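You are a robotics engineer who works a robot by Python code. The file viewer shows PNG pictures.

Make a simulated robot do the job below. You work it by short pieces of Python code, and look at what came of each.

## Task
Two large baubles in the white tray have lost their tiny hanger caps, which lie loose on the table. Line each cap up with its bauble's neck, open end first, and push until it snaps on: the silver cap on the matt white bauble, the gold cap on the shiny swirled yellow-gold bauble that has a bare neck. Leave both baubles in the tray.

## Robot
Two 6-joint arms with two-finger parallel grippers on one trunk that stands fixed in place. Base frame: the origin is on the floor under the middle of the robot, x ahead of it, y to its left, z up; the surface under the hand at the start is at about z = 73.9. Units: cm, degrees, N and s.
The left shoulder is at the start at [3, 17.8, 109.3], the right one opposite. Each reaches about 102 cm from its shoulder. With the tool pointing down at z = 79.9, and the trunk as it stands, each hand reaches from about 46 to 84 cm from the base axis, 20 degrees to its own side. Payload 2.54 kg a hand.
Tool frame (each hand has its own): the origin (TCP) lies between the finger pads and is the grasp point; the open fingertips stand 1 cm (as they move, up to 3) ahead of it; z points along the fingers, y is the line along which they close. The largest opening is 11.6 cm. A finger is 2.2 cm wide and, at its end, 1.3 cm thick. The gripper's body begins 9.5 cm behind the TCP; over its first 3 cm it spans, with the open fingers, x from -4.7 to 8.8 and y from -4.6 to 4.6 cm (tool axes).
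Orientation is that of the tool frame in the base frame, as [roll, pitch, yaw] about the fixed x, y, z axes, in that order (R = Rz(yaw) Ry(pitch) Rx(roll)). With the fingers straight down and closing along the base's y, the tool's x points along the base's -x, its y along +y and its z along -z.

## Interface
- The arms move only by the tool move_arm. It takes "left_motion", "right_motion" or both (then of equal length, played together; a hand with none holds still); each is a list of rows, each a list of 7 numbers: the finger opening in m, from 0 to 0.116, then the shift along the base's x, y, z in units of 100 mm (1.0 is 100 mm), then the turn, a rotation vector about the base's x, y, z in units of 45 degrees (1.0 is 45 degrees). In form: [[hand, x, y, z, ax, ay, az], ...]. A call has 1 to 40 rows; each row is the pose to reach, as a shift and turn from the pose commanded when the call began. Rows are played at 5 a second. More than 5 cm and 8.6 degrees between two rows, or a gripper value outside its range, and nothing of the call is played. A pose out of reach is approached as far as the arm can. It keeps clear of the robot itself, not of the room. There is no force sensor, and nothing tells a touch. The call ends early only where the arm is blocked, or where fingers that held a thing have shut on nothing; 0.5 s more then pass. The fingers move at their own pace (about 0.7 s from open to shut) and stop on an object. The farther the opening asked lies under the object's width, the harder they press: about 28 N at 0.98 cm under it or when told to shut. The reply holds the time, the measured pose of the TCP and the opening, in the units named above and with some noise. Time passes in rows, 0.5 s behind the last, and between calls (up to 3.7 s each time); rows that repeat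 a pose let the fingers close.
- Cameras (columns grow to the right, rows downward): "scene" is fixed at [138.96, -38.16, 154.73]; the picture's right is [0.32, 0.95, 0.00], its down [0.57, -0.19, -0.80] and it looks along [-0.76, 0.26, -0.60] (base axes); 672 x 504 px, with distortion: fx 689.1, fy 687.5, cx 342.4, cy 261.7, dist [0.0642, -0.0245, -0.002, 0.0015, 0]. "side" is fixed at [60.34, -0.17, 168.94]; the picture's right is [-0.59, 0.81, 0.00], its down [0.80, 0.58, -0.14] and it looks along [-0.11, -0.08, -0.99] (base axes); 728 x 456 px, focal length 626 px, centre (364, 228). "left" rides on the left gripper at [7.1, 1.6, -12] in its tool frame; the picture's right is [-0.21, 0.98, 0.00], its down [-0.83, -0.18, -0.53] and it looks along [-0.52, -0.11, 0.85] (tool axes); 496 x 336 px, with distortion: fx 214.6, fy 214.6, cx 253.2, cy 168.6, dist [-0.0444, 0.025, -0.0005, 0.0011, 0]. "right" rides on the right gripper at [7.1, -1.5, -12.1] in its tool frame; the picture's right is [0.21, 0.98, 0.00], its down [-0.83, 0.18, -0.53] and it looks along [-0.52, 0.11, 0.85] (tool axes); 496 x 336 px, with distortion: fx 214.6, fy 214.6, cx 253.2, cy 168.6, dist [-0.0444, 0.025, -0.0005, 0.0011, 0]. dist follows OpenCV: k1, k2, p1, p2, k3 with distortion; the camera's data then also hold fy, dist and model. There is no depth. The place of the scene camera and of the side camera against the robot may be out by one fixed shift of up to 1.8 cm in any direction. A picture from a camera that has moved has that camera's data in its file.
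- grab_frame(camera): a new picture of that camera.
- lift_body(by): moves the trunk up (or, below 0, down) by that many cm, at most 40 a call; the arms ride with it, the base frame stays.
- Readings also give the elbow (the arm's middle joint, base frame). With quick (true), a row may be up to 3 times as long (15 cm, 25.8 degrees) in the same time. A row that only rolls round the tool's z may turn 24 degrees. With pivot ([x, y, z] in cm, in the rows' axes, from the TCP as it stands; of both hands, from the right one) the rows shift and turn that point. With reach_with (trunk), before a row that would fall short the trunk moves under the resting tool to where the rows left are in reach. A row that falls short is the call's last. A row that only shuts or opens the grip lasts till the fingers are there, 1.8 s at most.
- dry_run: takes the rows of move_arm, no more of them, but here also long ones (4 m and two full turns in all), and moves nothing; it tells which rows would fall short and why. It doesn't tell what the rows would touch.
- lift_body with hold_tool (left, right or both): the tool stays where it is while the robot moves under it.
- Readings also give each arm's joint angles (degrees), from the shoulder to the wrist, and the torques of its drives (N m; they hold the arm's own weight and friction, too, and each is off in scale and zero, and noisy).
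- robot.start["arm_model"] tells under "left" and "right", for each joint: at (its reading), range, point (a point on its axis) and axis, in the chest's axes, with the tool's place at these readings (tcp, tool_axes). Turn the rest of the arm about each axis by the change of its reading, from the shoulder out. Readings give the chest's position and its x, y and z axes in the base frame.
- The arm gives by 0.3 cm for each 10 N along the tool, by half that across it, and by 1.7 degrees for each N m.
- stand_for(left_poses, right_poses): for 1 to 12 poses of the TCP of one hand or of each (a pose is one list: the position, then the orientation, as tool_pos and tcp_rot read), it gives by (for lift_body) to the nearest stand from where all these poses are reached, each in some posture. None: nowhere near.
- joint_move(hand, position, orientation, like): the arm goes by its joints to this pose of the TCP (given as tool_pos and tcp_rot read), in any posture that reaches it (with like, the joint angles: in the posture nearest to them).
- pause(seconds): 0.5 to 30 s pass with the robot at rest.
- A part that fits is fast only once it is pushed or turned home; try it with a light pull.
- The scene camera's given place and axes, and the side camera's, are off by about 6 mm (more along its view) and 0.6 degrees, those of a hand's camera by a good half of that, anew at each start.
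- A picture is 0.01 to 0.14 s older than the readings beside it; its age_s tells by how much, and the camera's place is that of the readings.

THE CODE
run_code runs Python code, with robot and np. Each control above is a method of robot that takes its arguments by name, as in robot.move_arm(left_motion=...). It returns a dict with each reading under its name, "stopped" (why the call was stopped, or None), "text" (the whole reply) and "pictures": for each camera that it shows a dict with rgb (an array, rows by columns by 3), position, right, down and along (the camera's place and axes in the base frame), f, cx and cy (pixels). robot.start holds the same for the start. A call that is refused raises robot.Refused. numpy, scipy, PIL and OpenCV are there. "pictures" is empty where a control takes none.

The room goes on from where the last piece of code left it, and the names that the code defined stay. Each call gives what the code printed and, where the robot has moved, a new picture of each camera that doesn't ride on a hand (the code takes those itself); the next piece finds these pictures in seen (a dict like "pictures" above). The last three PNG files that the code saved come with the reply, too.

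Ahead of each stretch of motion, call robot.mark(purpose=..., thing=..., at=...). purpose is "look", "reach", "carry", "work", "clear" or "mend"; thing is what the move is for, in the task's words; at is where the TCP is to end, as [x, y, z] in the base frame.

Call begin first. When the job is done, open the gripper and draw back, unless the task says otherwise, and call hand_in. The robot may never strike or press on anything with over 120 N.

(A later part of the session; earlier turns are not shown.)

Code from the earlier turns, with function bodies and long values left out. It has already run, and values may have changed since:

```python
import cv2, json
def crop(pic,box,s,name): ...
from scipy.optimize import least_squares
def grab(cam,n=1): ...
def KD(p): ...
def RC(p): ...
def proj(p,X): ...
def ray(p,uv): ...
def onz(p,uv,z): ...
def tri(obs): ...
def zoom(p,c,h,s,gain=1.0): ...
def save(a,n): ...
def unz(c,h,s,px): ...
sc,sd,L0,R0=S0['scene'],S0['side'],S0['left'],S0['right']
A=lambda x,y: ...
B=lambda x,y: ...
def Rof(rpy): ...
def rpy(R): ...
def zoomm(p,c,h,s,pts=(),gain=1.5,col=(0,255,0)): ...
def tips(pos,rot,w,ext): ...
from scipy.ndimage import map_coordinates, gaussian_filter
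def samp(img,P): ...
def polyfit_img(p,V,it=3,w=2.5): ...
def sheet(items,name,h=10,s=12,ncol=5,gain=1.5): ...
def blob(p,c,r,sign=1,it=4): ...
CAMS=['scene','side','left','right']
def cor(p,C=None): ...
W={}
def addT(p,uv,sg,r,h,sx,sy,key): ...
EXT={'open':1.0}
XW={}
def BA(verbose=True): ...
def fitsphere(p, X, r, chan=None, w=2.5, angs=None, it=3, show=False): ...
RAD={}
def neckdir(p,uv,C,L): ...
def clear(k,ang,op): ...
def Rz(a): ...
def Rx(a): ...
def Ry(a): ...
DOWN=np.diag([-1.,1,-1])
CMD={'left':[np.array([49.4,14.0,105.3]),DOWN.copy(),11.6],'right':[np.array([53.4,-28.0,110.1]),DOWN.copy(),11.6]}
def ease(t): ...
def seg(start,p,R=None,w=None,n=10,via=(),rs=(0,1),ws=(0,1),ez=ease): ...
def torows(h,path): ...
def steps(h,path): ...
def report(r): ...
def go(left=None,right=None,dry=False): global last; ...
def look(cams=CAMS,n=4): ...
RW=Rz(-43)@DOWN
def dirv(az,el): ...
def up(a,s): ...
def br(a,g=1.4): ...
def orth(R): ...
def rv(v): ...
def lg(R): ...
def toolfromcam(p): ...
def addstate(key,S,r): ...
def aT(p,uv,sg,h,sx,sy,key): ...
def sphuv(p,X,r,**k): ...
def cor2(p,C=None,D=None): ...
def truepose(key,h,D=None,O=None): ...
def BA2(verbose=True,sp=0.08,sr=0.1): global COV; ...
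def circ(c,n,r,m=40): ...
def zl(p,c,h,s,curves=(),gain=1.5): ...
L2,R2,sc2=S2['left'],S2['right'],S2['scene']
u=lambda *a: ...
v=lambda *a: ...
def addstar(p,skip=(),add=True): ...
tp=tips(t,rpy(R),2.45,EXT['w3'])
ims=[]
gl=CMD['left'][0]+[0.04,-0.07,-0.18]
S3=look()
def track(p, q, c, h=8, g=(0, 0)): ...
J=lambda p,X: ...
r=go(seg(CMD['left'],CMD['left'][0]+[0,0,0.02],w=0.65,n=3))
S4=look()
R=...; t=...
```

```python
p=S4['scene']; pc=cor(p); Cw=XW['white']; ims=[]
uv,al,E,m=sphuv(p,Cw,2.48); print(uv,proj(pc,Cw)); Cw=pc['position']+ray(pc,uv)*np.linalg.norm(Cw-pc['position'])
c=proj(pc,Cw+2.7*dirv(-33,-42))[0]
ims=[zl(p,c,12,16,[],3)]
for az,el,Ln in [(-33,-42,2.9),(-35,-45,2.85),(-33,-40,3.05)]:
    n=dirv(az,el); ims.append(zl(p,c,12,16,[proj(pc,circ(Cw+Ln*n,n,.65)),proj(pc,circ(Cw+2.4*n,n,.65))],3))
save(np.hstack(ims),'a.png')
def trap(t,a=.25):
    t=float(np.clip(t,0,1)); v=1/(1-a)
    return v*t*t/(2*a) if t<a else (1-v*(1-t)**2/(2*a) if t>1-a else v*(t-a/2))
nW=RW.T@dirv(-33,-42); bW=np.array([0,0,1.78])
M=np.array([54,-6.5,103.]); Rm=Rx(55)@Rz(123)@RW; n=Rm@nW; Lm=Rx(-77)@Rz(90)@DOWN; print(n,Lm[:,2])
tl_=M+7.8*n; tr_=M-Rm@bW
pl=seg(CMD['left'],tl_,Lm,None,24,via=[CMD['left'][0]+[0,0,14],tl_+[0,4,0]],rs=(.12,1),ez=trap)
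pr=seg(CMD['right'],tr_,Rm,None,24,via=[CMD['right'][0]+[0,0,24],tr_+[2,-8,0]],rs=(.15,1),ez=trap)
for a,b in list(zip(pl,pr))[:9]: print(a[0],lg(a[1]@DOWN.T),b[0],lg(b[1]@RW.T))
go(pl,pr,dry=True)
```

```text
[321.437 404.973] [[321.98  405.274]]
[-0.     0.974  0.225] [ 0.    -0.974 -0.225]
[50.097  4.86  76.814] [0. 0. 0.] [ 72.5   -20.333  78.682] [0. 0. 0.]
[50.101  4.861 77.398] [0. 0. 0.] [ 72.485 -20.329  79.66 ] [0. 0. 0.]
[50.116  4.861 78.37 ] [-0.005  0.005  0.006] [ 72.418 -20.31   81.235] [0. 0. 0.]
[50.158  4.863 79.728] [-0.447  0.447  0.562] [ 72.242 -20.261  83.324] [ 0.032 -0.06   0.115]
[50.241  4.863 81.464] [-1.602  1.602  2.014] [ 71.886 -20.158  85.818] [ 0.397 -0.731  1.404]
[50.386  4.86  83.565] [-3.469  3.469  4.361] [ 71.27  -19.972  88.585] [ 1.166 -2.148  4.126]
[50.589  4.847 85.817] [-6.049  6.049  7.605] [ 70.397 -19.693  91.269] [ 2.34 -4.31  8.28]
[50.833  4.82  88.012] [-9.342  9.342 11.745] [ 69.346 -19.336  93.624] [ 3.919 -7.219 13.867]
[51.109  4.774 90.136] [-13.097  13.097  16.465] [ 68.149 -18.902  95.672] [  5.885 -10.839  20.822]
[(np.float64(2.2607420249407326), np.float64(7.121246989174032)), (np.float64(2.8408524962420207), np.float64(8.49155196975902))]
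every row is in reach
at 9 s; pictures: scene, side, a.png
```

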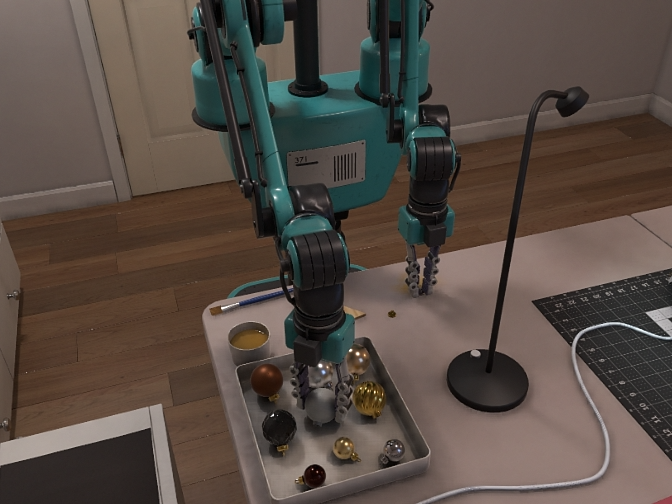

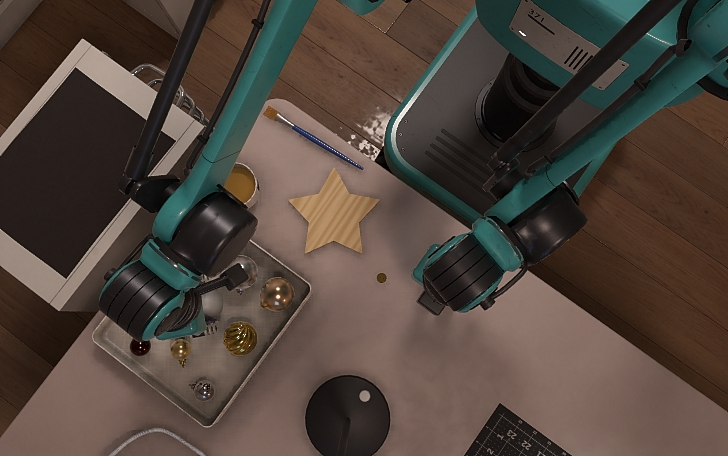

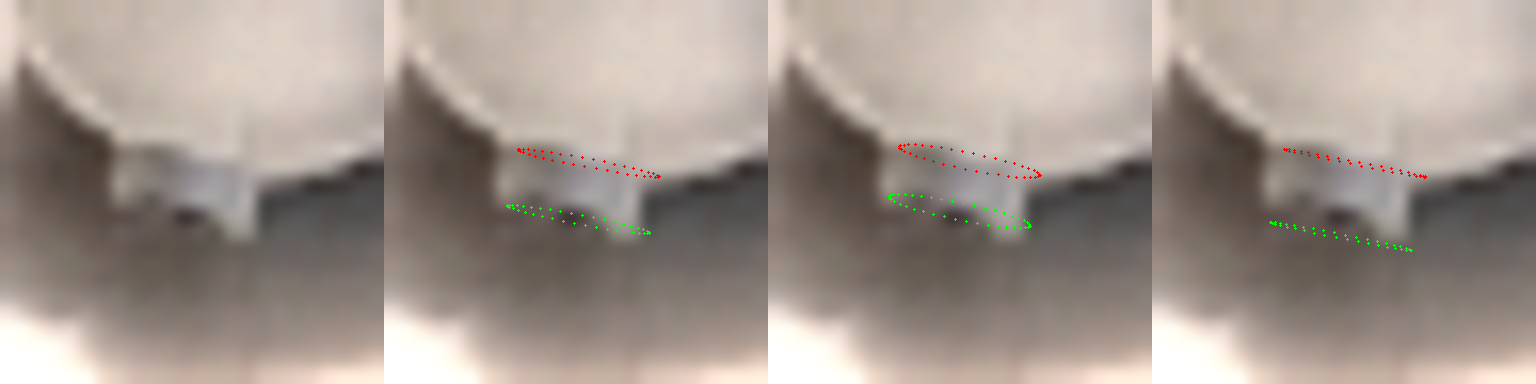

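```python
nW=RW.T@dirv(-36,-38)
Rm=Rx(51)@Rz(126)@RW; n=Rm@nW; print(n)
tl_=M+7.8*n; tr_=M-Rm@bW
homeW=CMD['right'][0].copy()
pl=seg(CMD['left'],tl_,Lm,None,25,via=[CMD['left'][0]+[0,0,14],tl_+[0,4,0]],rs=(.12,1),ez=trap)
pr=seg(CMD['right'],tr_,Rm,None,25,via=[CMD['right'][0]+[0,0,24],tr_+[2,-8,0]],rs=(.15,1),ez=trap)
print(steps('right',pr))
robot.mark(purpose='carry',thing='silver cap to the neck of the matt white bauble',at=[round(float(v),1) for v in tl_])
r=go(pl,pr)
```

```text
[0.    0.974 0.225]
(np.float64(2.777360652063834), np.float64(8.258499464920776))
stopped None t 14.8 chest [0.25, -0.03, 109.13]
left pos [53.99, 1.3, 105.0] err [-0.01   0.2    0.245] roterr [ 0.2  -0.09  0.09] w 1.53 
    j [8.3, 37.9, 0.0, 143.7, 76.7, 98.1, 87.9] tq [1.06, -19.37, 1.06, -6.86, 1.52, 0.15, 0.29]
right pos [53.92, -7.92, 104.38] err [-0.08  -0.037  0.26 ] roterr [0.03 0.02 0.07] w 4.94 
    j [10.2, 27.0, 0.0, 129.3, 50.6, 97.8, -89.6] tq [-0.89, -14.78, 0.84, -13.2, 1.01, 0.23, 0.12]
at 15 s; pictures: scene, side
```

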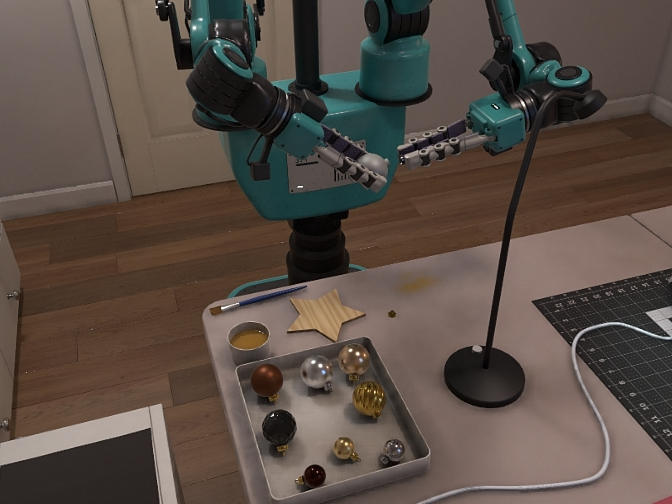

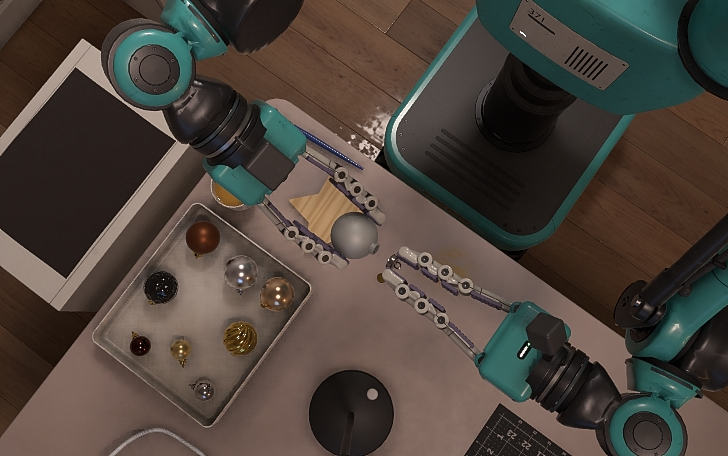

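```python
S5=look(n=5); addstate(5,S5,last)
def quad(S,X,name='a.png',g=(1.8,1.8,1.6,1.6)):
    cs=[proj(cor(S[c]),X)[0] for c in ['left','side','scene','right']]; print([np.round(c) for c in cs])
    save(np.vstack([np.hstack([zoom(S['left'],(252,130),40,8,g[0]),zoom(S['side'],cs[1],64,5,g[1])]),np.hstack([zoom(S['scene'],cs[2],40,8,g[2]),zoom(S['right'],(256,160),80,4,g[3])])]),name)
quad(S5,M+2.5*n)
save(up(br(np.vstack([S5['left']['rgb'],S5['right']['rgb']])),2),'b.png')
```

```text
[array([253., 127.]), array([372., 249.]), array([386., 166.]), array([253., 160.])]
at 15 s; pictures: a.png, b.png
```

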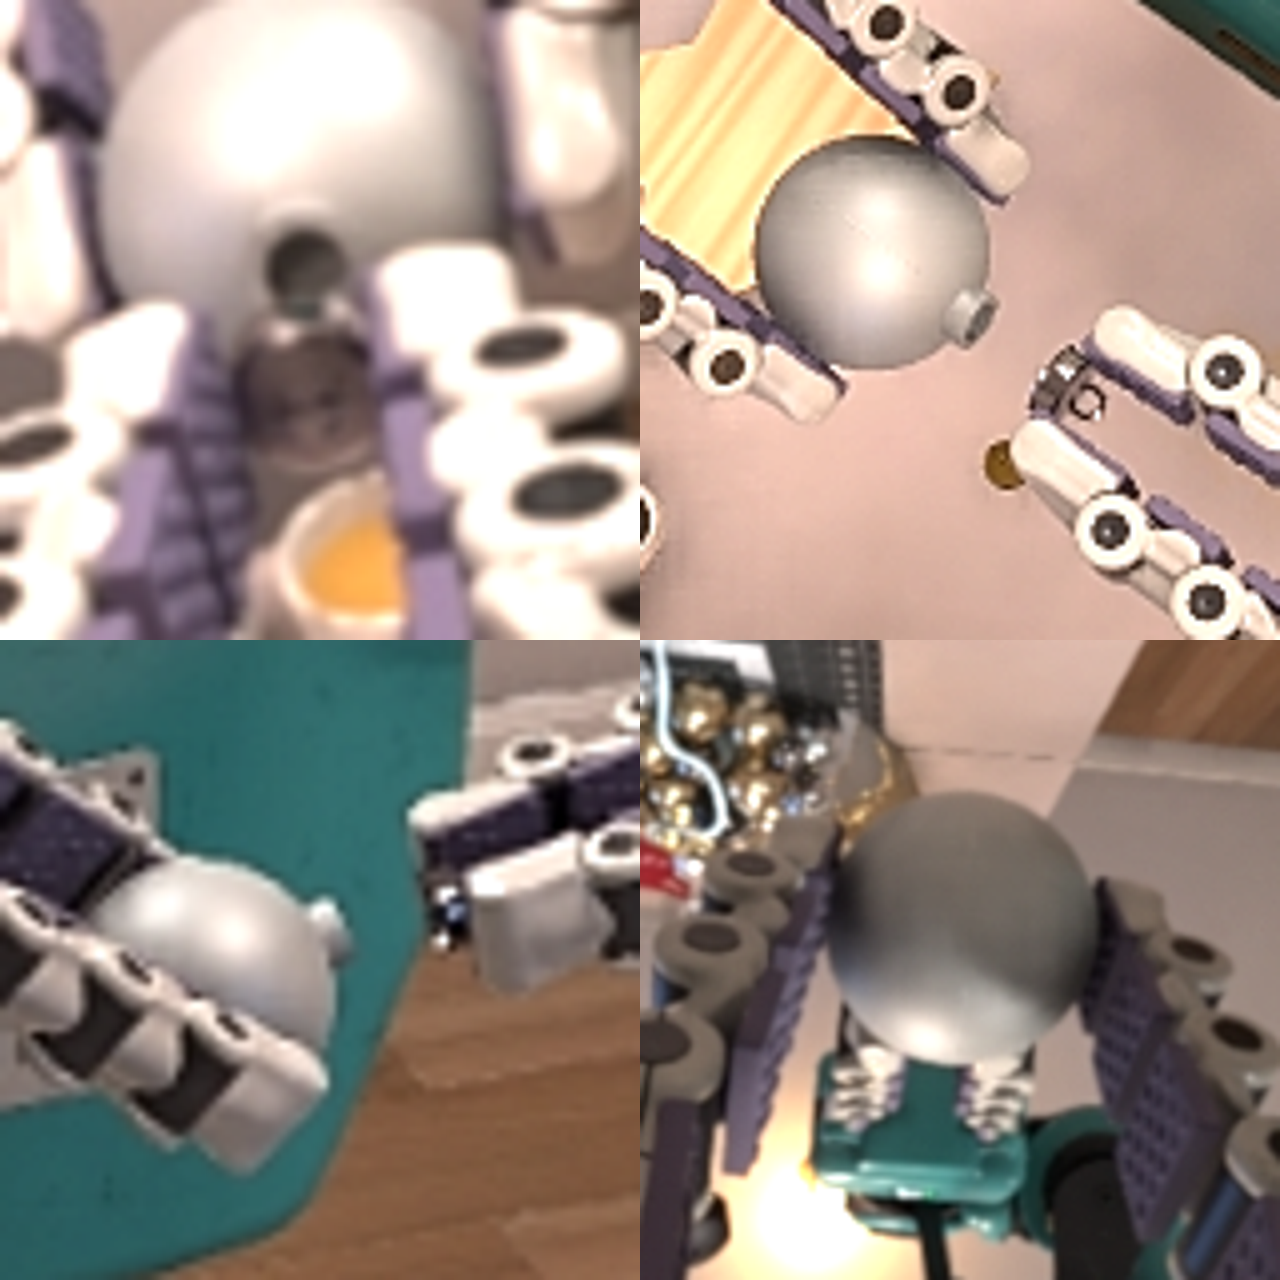

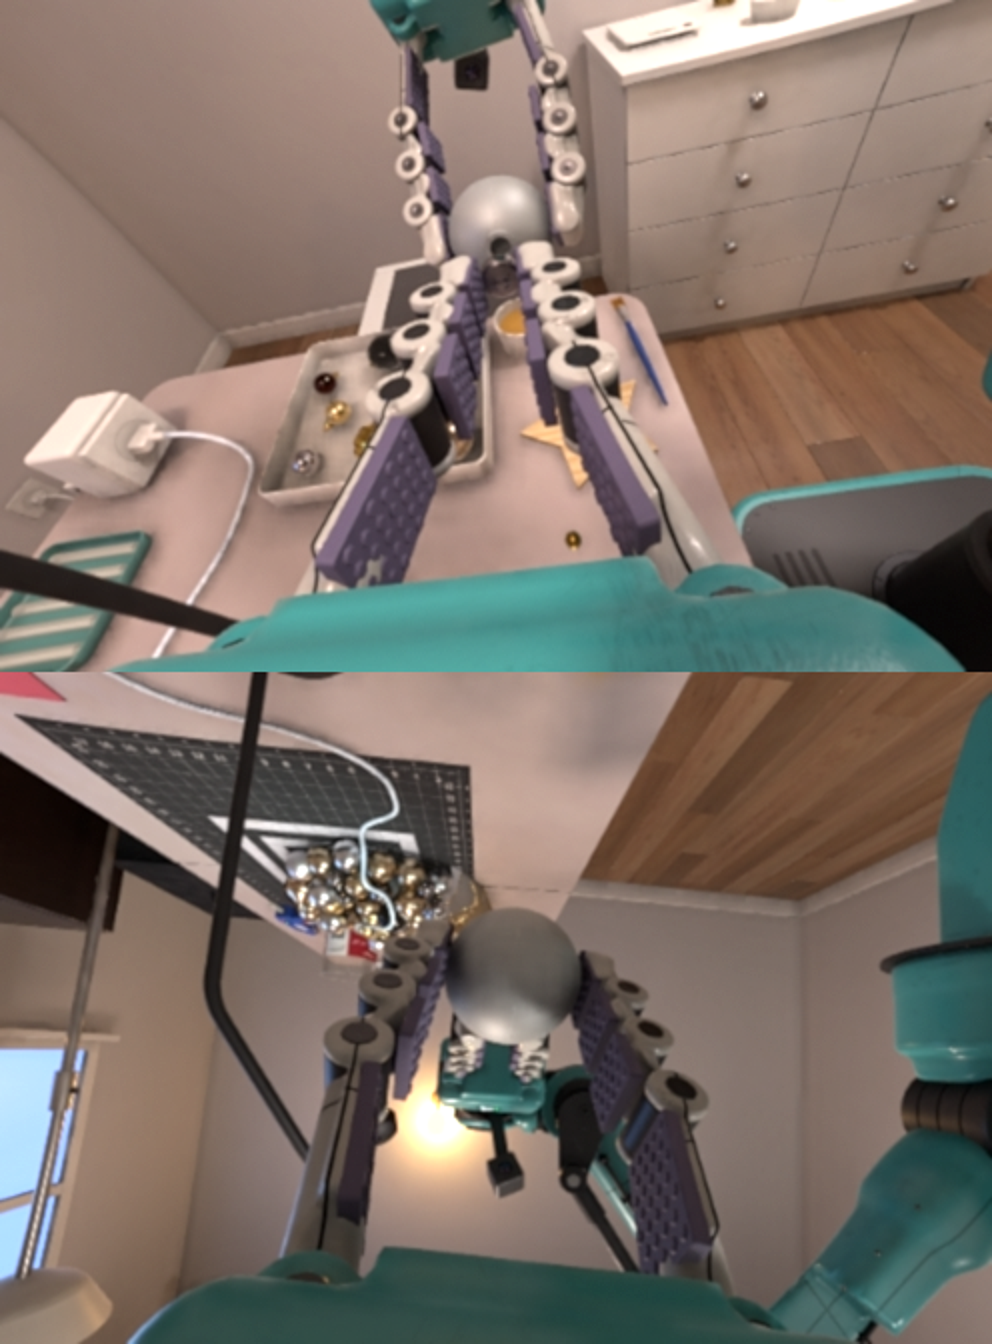

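```python
sc5,sd5,L5,R5=[S5[c] for c in CAMS]
save(np.hstack([zoom(S4['scene'],(545,110),70,5,2.2),zoom(sc5,(545,110),70,5,2.2)]),'a.png')
save(np.hstack([zoom(R5,(190,210),70,5,2.0),zoom(R5,(120,140),70,5,2.0)]),'b.png')
save(np.vstack([up(br(sd['rgb'][340:,280:],2.0),3),up(br(sd5['rgb'][340:,280:],2.0),3)]),'c.png')
def lampbase(p,c0,b0):
    pc=cor(p); a=np.radians(np.arange(150,390,6)); N=np.c_[np.cos(a),np.sin(a)]; ss=np.linspace(35,50,151); v=samp(p['rgbf'],np.array(c0)+ss[None,:,None]*N[:,None]).mean(2); E=np.array(c0)+ss[np.gradient(v,axis=1).argmax(1)][:,None]*N
    X=np.array([onz(pc,e,75.3) for e in E])[:,:2]; s=least_squares(lambda x:np.linalg.norm(X-x[:2],axis=1)-x[2],[73,6,6],loss='cauchy',f_scale=.1); b=onz(pc,blob(p,b0,8),76.26)
    return s.x,b,np.degrees(np.arctan2(*(b[:2]-s.x[:2])[::-1]))
print(lampbase(sd,(347,417),(364,396)));print(lampbase(S4['side'],(347,417),(364,396)));print(lampbase(sd5,(351,413),(372,394)))
```

```text
(array([73.392,  5.902,  6.122]), array([69.289,  5.949, 76.26 ]), np.float64(179.34194679970275))
(array([73.391,  5.901,  6.121]), array([69.293,  5.949, 76.26 ]), np.float64(179.32822671648412))
(array([72.491,  5.886,  6.124]), array([68.444,  6.692, 76.26 ]), np.float64(168.73958620741854))
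at 15 s; pictures: a.png, b.png, c.png
```

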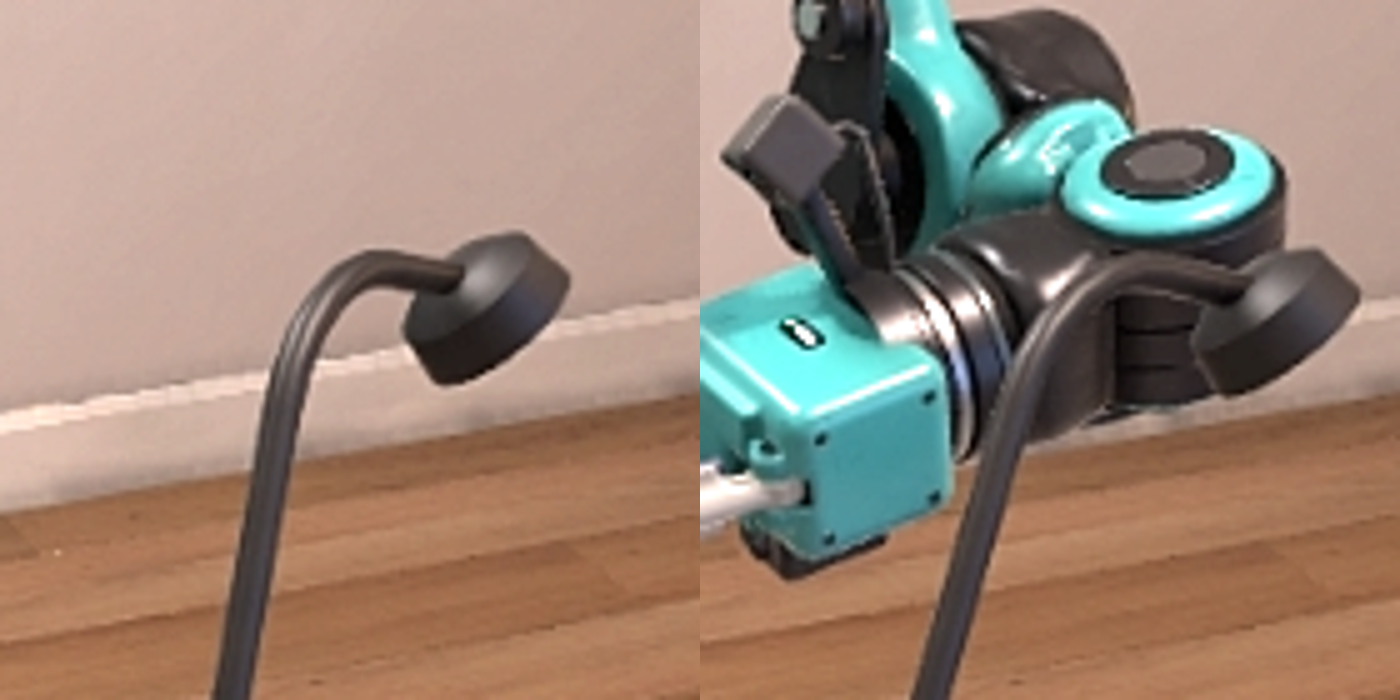

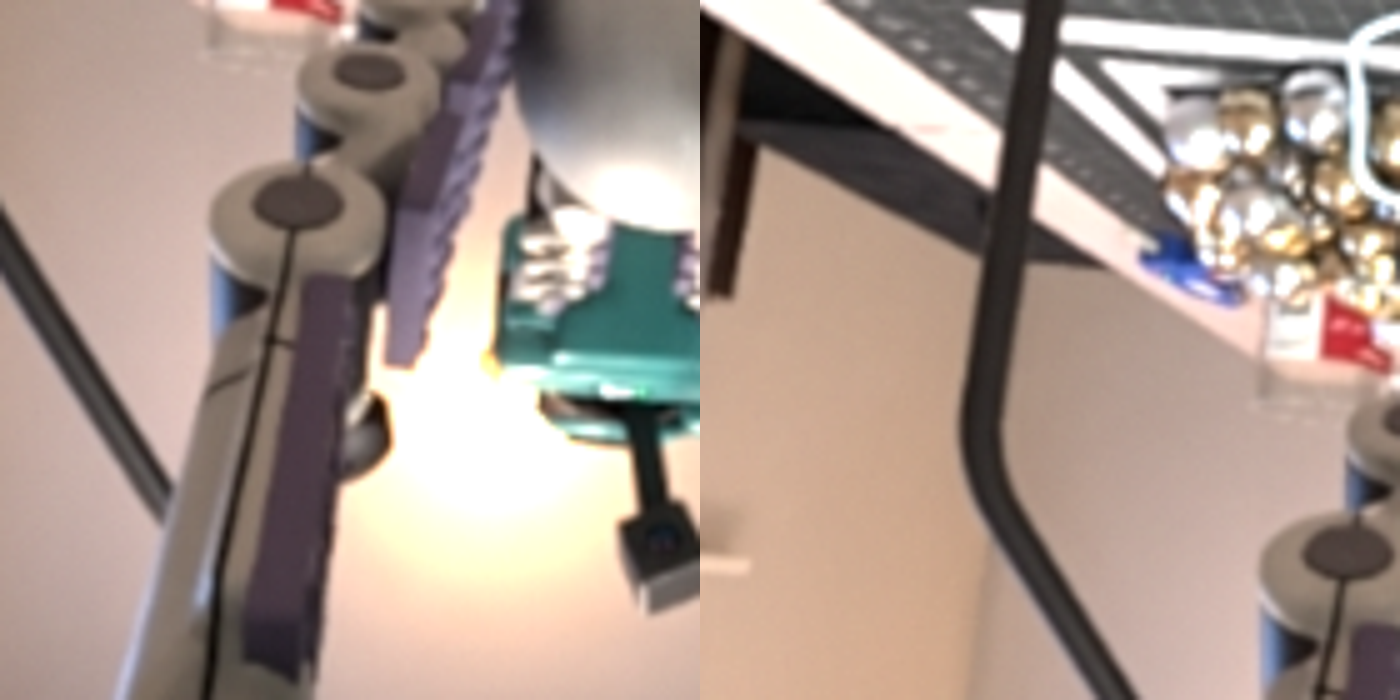

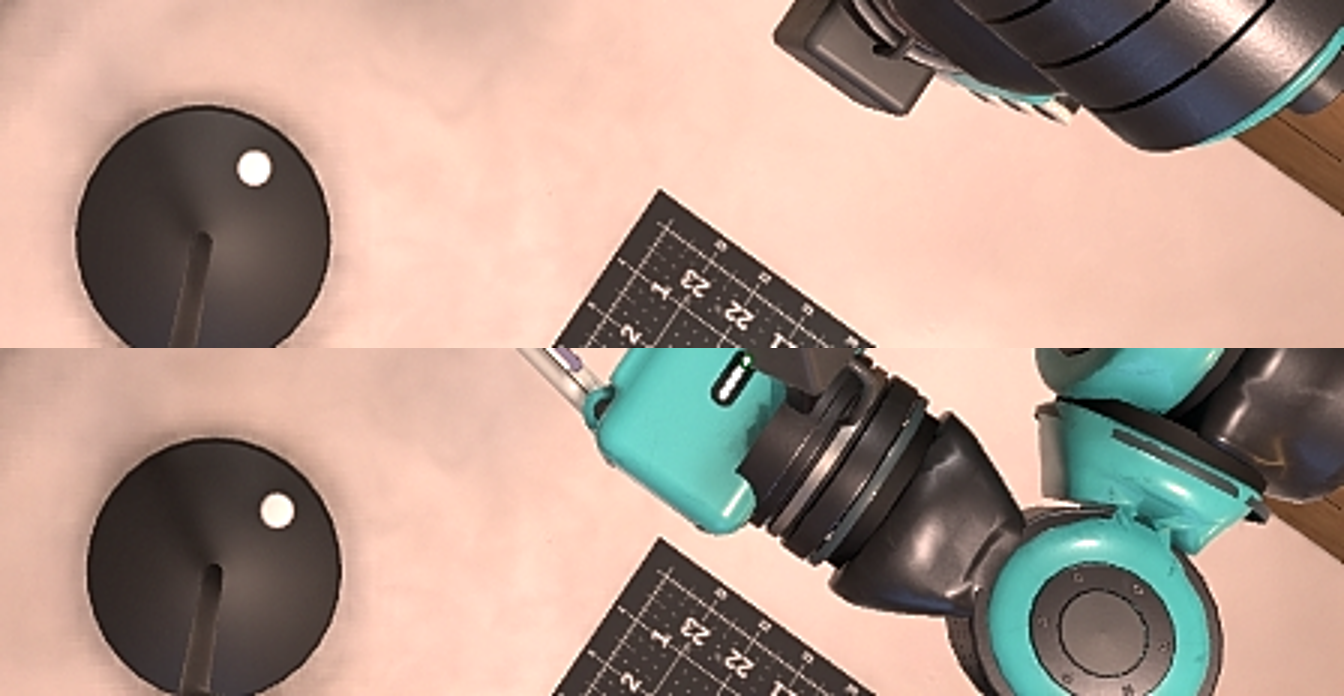

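```python
sc5c,R5c,L5c,sd5c=cor(sc5),cor(R5),cor(L5),cor(sd5)
hs=unz((545,110),70,5,(578,325))
for x in (325,340,355):
    print('head',tri([(sc5c,hs),(R5c,unz((190,210),70,5,(x,432)))]))
print('kink',tri([(sc5c,(505,248)),(R5c,unz((120,140),70,5,(282,445)))]))
# rigid-motion check of head depth
h0=unz((545,110),70,5,(487,310)); b0=np.array([73.392,5.902,0]); b1=np.array([72.491,5.886,0])
for z in (108,110,112,114,116,118):
    X=onz(cor(sc),h0,z); X1=Rz(-10.6)@(X-b0)+b1; print(X,X1,proj(sc5c,X1)[0]-hs)
# arm line
for uvR in [unz((190,210),70,5,(0,225)),unz((190,210),70,5,(165,500))]:
    best=min([(np.abs(tri([(sc5c,u),(R5c,uvR)])[1][0]).sum(),tuple(tri([(sc5c,u),(R5c,uvR)])[0])) for u in np.linspace([507,240],[538,122],60)]); print(best)
print('wrist',CMD['left'][0]-24.5*Lm[:,2],proj(sd5c,CMD['left'][0]-24.5*Lm[:,2]), onz(sd5c,(598,440),112),onz(sd5c,(688,440),110),onz(sd5c,(558,420),108))
```

```text
head (array([ 64.911,  20.684, 113.8  ]), [array([0.2, 1.3]), array([0.4, 0.9])])
head (array([ 64.47 ,  20.988, 113.703]), [array([0.1, 0.4]), array([0.1, 0.2])])
head (array([ 64.022,  21.294, 113.605]), [array([-0.1, -0.6]), array([-0.2, -0.4])])
kink (array([ 73.358,   5.572, 101.802]), [array([  3.1, -13.9]), array([ -8.1, -13.2])])
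[ 51.942  27.633 108.   ] [ 55.404  31.192 108.   ] [15.118  2.349]
[ 55.705  24.729 110.   ] [ 58.569  27.645 110.   ] [10.39   1.647]
[ 59.468  21.825 112.   ] [ 61.734  24.099 112.   ] [5.233 0.88 ]
[ 63.231  18.921 114.   ] [ 64.898  20.552 114.   ] [-0.413  0.04 ]
[ 66.994  16.017 116.   ] [ 68.063  17.006 116.   ] [-6.623 -0.886]
[ 70.757  13.113 118.   ] [ 71.228  13.459 118.   ] [-13.484  -1.912]
(np.float64(0.1), (np.float64(71.16132815823462), np.float64(7.721495069607472), np.float64(106.54709628640818)))
(np.float64(1.0), (np.float64(67.30258821537147), np.float64(11.242395326717515), np.float64(114.209172596253)))
wrist [ 54.     24.972 110.266] [[635.465 430.615]] [ 56.753  22.013 112.   ] [ 51.884  29.336 110.   ] [ 57.215  19.616 108.   ]
at 15 s; pictures: none, as the robot has not moved
```

```python
a=zoom(sd5,(385,257),25,14,1.5); b=zoom(L5,(251,130),25,14,1.5); c=zoom(sc5,(393,161),20,17,1.6); c=np.pad(c,((0,20),(0,20),(0,0))); d=zoom(S4['left'],(251,130),25,14,2.2)
save(np.vstack([np.hstack([a,b]),np.hstack([c,d])]),'a.png')
ims=[];o=[]
tR,RR=truepose(5,'right'); Cb=tR+RR@bW; print(Cb)
for p,angs in [(sd5,None),(sc5,np.r_[215:315:3,350:370:3]),(L5,np.r_[135:350:4]),(R5,np.r_[50:170:4,225:345:4])]:
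    uv,al,E,m=sphuv(p,Cb,2.48,angs=angs,w=3); o.append((cor(p),uv)); print(p['cam'],uv,np.sin(al)*np.linalg.norm(Cb-cor(p)['position']),m); ims.append(zoomm(p,uv,40,8,E))
print(tri(o),tri(o[:2]),tri(o[:3]))
save(np.vstack([np.hstack(ims[:2]),np.hstack(ims[2:])]),'b.png')
```

```text
[ 53.929  -6.395 103.212]
side [353.94  235.019] 2.5003237025977154 0.14384652662614084
scene [370.321 170.311] 2.520754968159938 0.09890827646400352
left [250.075 115.104] 2.5050041605663647 0.09482945692723264
right [255.517 151.876] 2.48294568786852 0.08404577600212307
(array([ 54.024,  -6.494, 103.31 ]), [array([-0.5,  0.5]), array([0.3, 0.1]), array([ 1.6, -0.8]), array([-0.8, -0.1])]) (array([ 53.938,  -6.497, 103.287]), [array([-0.1, -0.1]), array([0.1, 0. ])]) (array([ 54.051,  -6.496, 103.316]), [array([-0.7,  0.7]), array([0.4, 0.2]), array([ 1.3, -0.8])])
at 15 s; pictures: a.png, b.png
```

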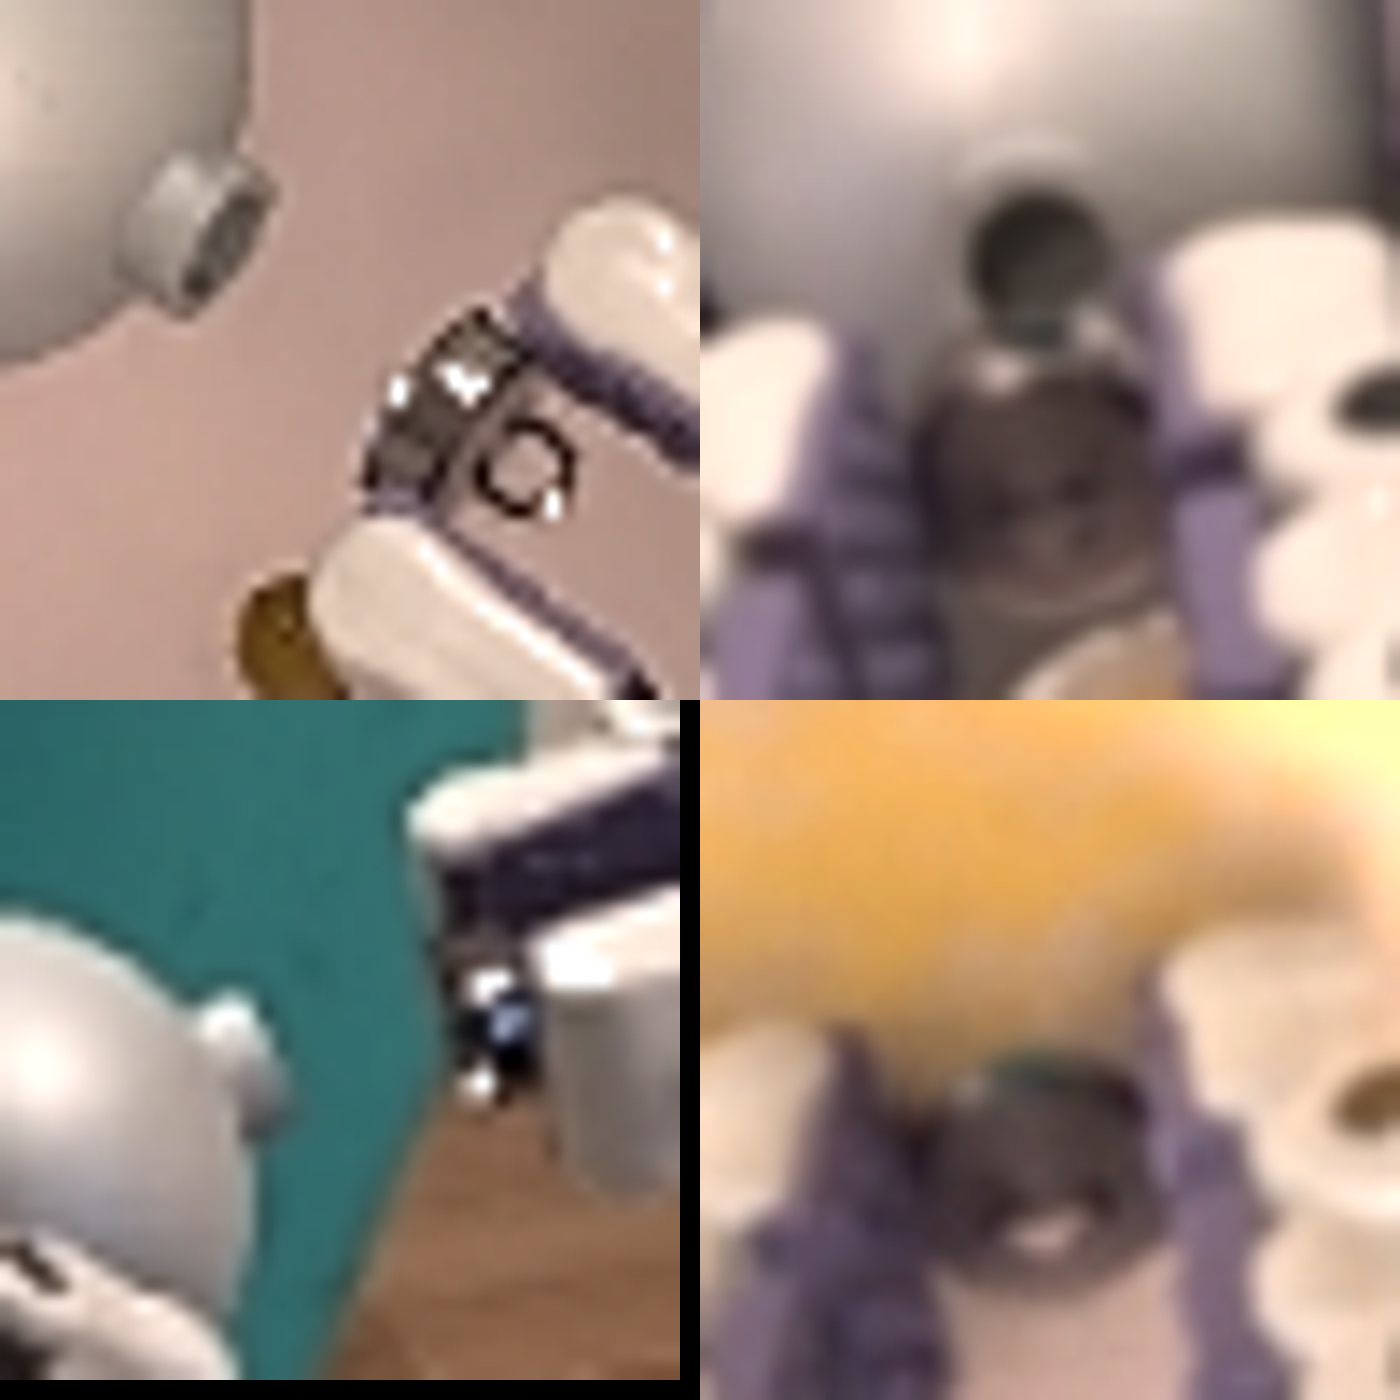

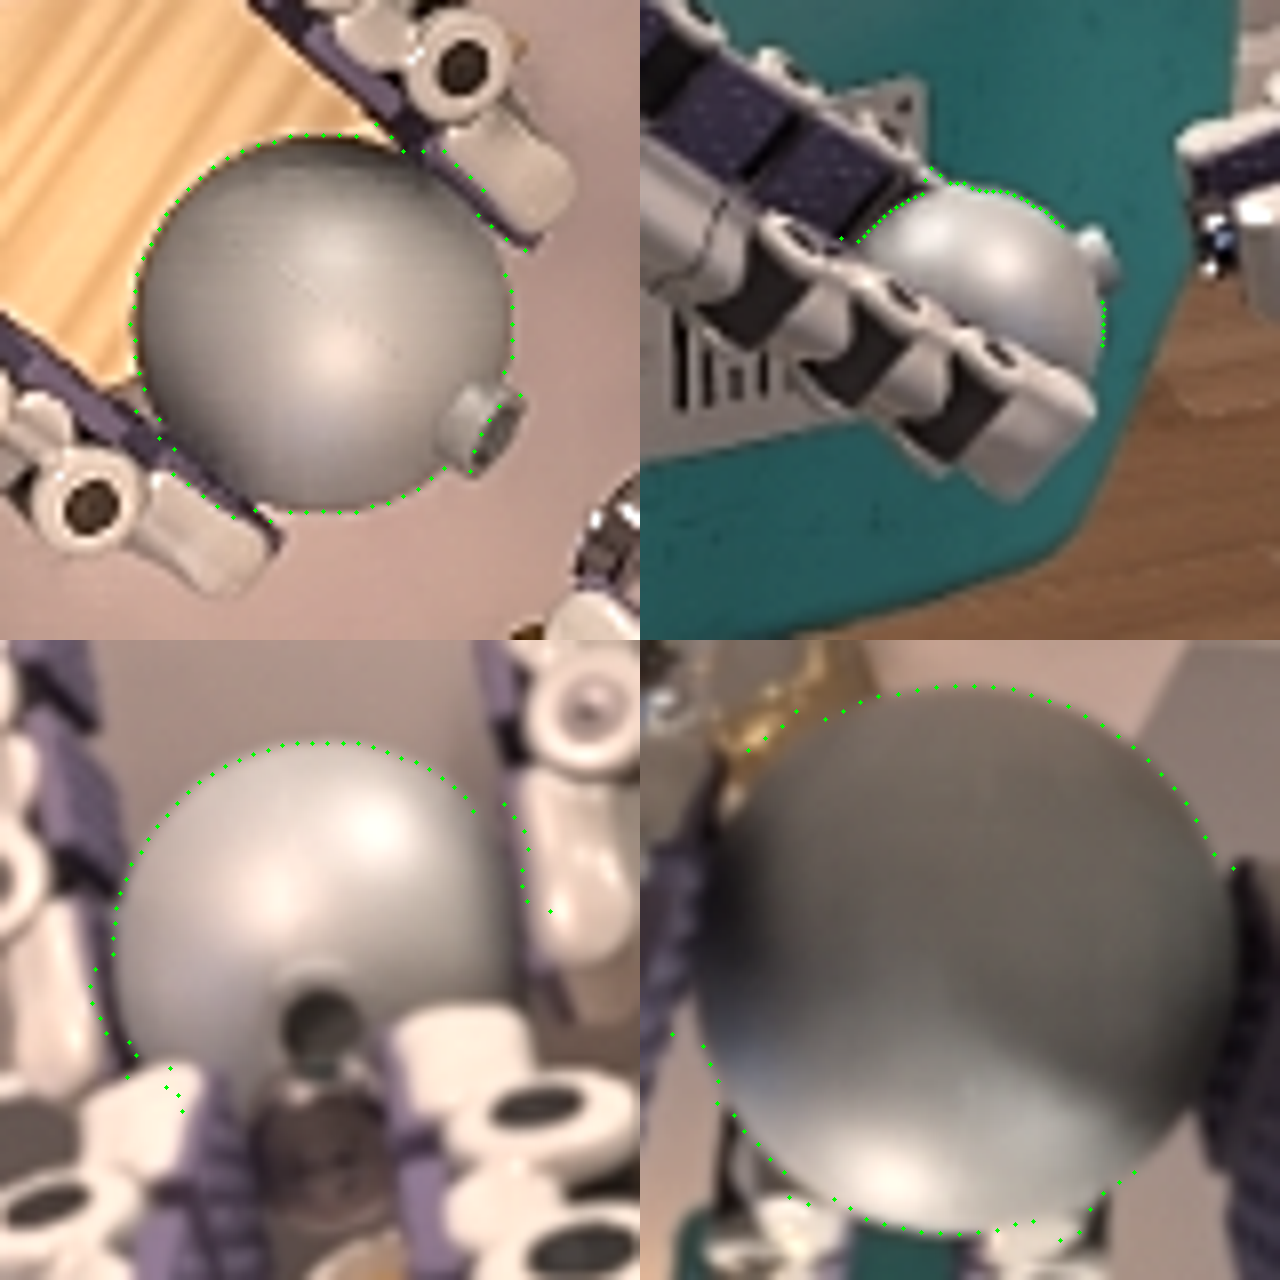

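```python
def disc(p,c,rad,it=3,sign=1):
    # centre of a dark elliptical spot: sub-pixel mask centroid
    c=np.array(c,float)
    for _ in range(it):
        g=np.arange(-rad,rad+.01,.2); G=np.stack(np.meshgrid(g+c[0],g+c[1]),-1); v=sign*samp(p['rgbf'],G).mean(2); m=len(g)//2
        lo=np.percentile(v[m-3:m+4,m-3:m+4],30)
        a=np.linspace(0,2*np.pi,24,endpoint=False); hi=np.percentile([v[(m+np.arange(m)*np.sin(t)).astype(int),(m+np.arange(m)*np.cos(t)).astype(int)].max() for t in a],20)
        n_,lab=cv2.connectedComponents((v<(lo+hi)/2).astype(np.uint8)); l=np.bincount(lab[m-3:m+4,m-3:m+4].ravel(),minlength=2)[1:].argmax()+1; c=G[lab==l].mean(0)
    return c
kn={'Lm1':[(sd5,(402,290.5),6),(L5,(215.5,146.5),9)],'Lm2':[(sd5,(421,305),6),(L5,(208,166),11)],'Lm3':[(sd5,(441,320),6),(L5,(198,194),14)],
'Lp1':[(sd5,(424,259),6),(L5,(276.5,133.5),10),(sc5,(412.5,139.5),5)],'Lp2':[(sd5,(445,272),6),(L5,(283,151),13),(sc5,(427,134.5),5)],'Lp3':[(sd5,(465.5,285),6),(L5,(291,178),15),(sc5,(441,130),5)],
'Ra1':[(sd5,(371,203),6),(L5,(283.5,82.5),7)],'Ra2':[(sd5,(356.5,189),6),(L5,(280,58),7)],'Ra3':[(sd5,(341,174),6),(L5,(274.5,34),7)],
'Rb1':[(sd5,(324.5,258),6),(L5,(208,104.5),6)],'Rb2':[(sd5,(308.5,245.5),6),(L5,(204.5,82),6)],'Rb3':[(sd5,(291.5,232),6),(L5,(200.5,60),6)]}
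KN={k:[(p,disc(p,c,rr)) for p,c,rr in v] for k,v in kn.items()}
sheet([o for v in KN.values() for o in v],'a.png',h=12,s=8,ncol=7)
for k,v in KN.items(): print(k,tri([(cor(p),u) for p,u in v]))
it=[(L5,proj(L5c,XW[k])[0]) for k in ['gcap','red','sgold','ssilver','brush','star2','star4','star6']]
sheet(it,'b.png',h=12,s=12,ncol=4); print([i[1] for i in it])
print('cap shift',track(S4['left'],L5,(250,140),5))
```

```text
Lm1 (array([ 56.003,   0.901, 106.138]), [array([-0.3,  1. ]), array([ 1.5, -0.8])])
Lm2 (array([ 56.059,   3.237, 106.682]), [array([-0.2,  1.1]), array([ 1.7, -0.9])])
Lm3 (array([ 56.122,   5.596, 107.227]), [array([-0.1,  1.2]), array([ 2.2, -1.4])])
Lp1 (array([ 52.077,   0.848, 106.117]), [array([-0.7,  0.6]), array([ 1.8, -1.1]), array([0.3, 0.2])])
Lp2 (array([ 52.01,   3.18, 106.66]), [array([-0.6,  0.5]), array([ 2.1, -1.5]), array([0.4, 0.3])])
Lp3 (array([ 51.833,   5.554, 106.748]), [array([-0.4,  0. ]), array([ 1.1, -0.6]), array([0.3, 0.1])])
Ra1 (array([ 50.591,  -6.793, 105.434]), [array([-0.9,  1.1]), array([ 1.6, -0.6])])
Ra2 (array([ 50.513,  -8.638, 107.045]), [array([-0.7,  0.9]), array([ 1.2, -0.5])])
Ra3 (array([ 50.467, -10.485, 108.579]), [array([-0.7,  0.8]), array([ 1.1, -0.5])])
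Rb1 (array([ 57.828,  -7.3  , 104.863]), [array([-0.3,  1. ]), array([ 1. , -0.5])])
Rb2 (array([ 57.891,  -9.171, 106.367]), [array([-0.4,  1. ]), array([ 1. , -0.5])])
Rb3 (array([ 57.96 , -11.044, 107.861]), [array([-0.4,  1.1]), array([ 1.1, -0.5])])
[array([287.49 , 269.264]), array([163.462, 191.342]), array([169.799, 205.697]), array([152.883, 230.872]), array([334.325, 202.319]), array([330.18 , 224.753]), array([289.908, 244.251]), array([260.558, 216.247])]
cap shift (array([-0.316,  0.37 ]), np.float64(5.741724226314941))
at 15 s; pictures: a.png, b.png
```

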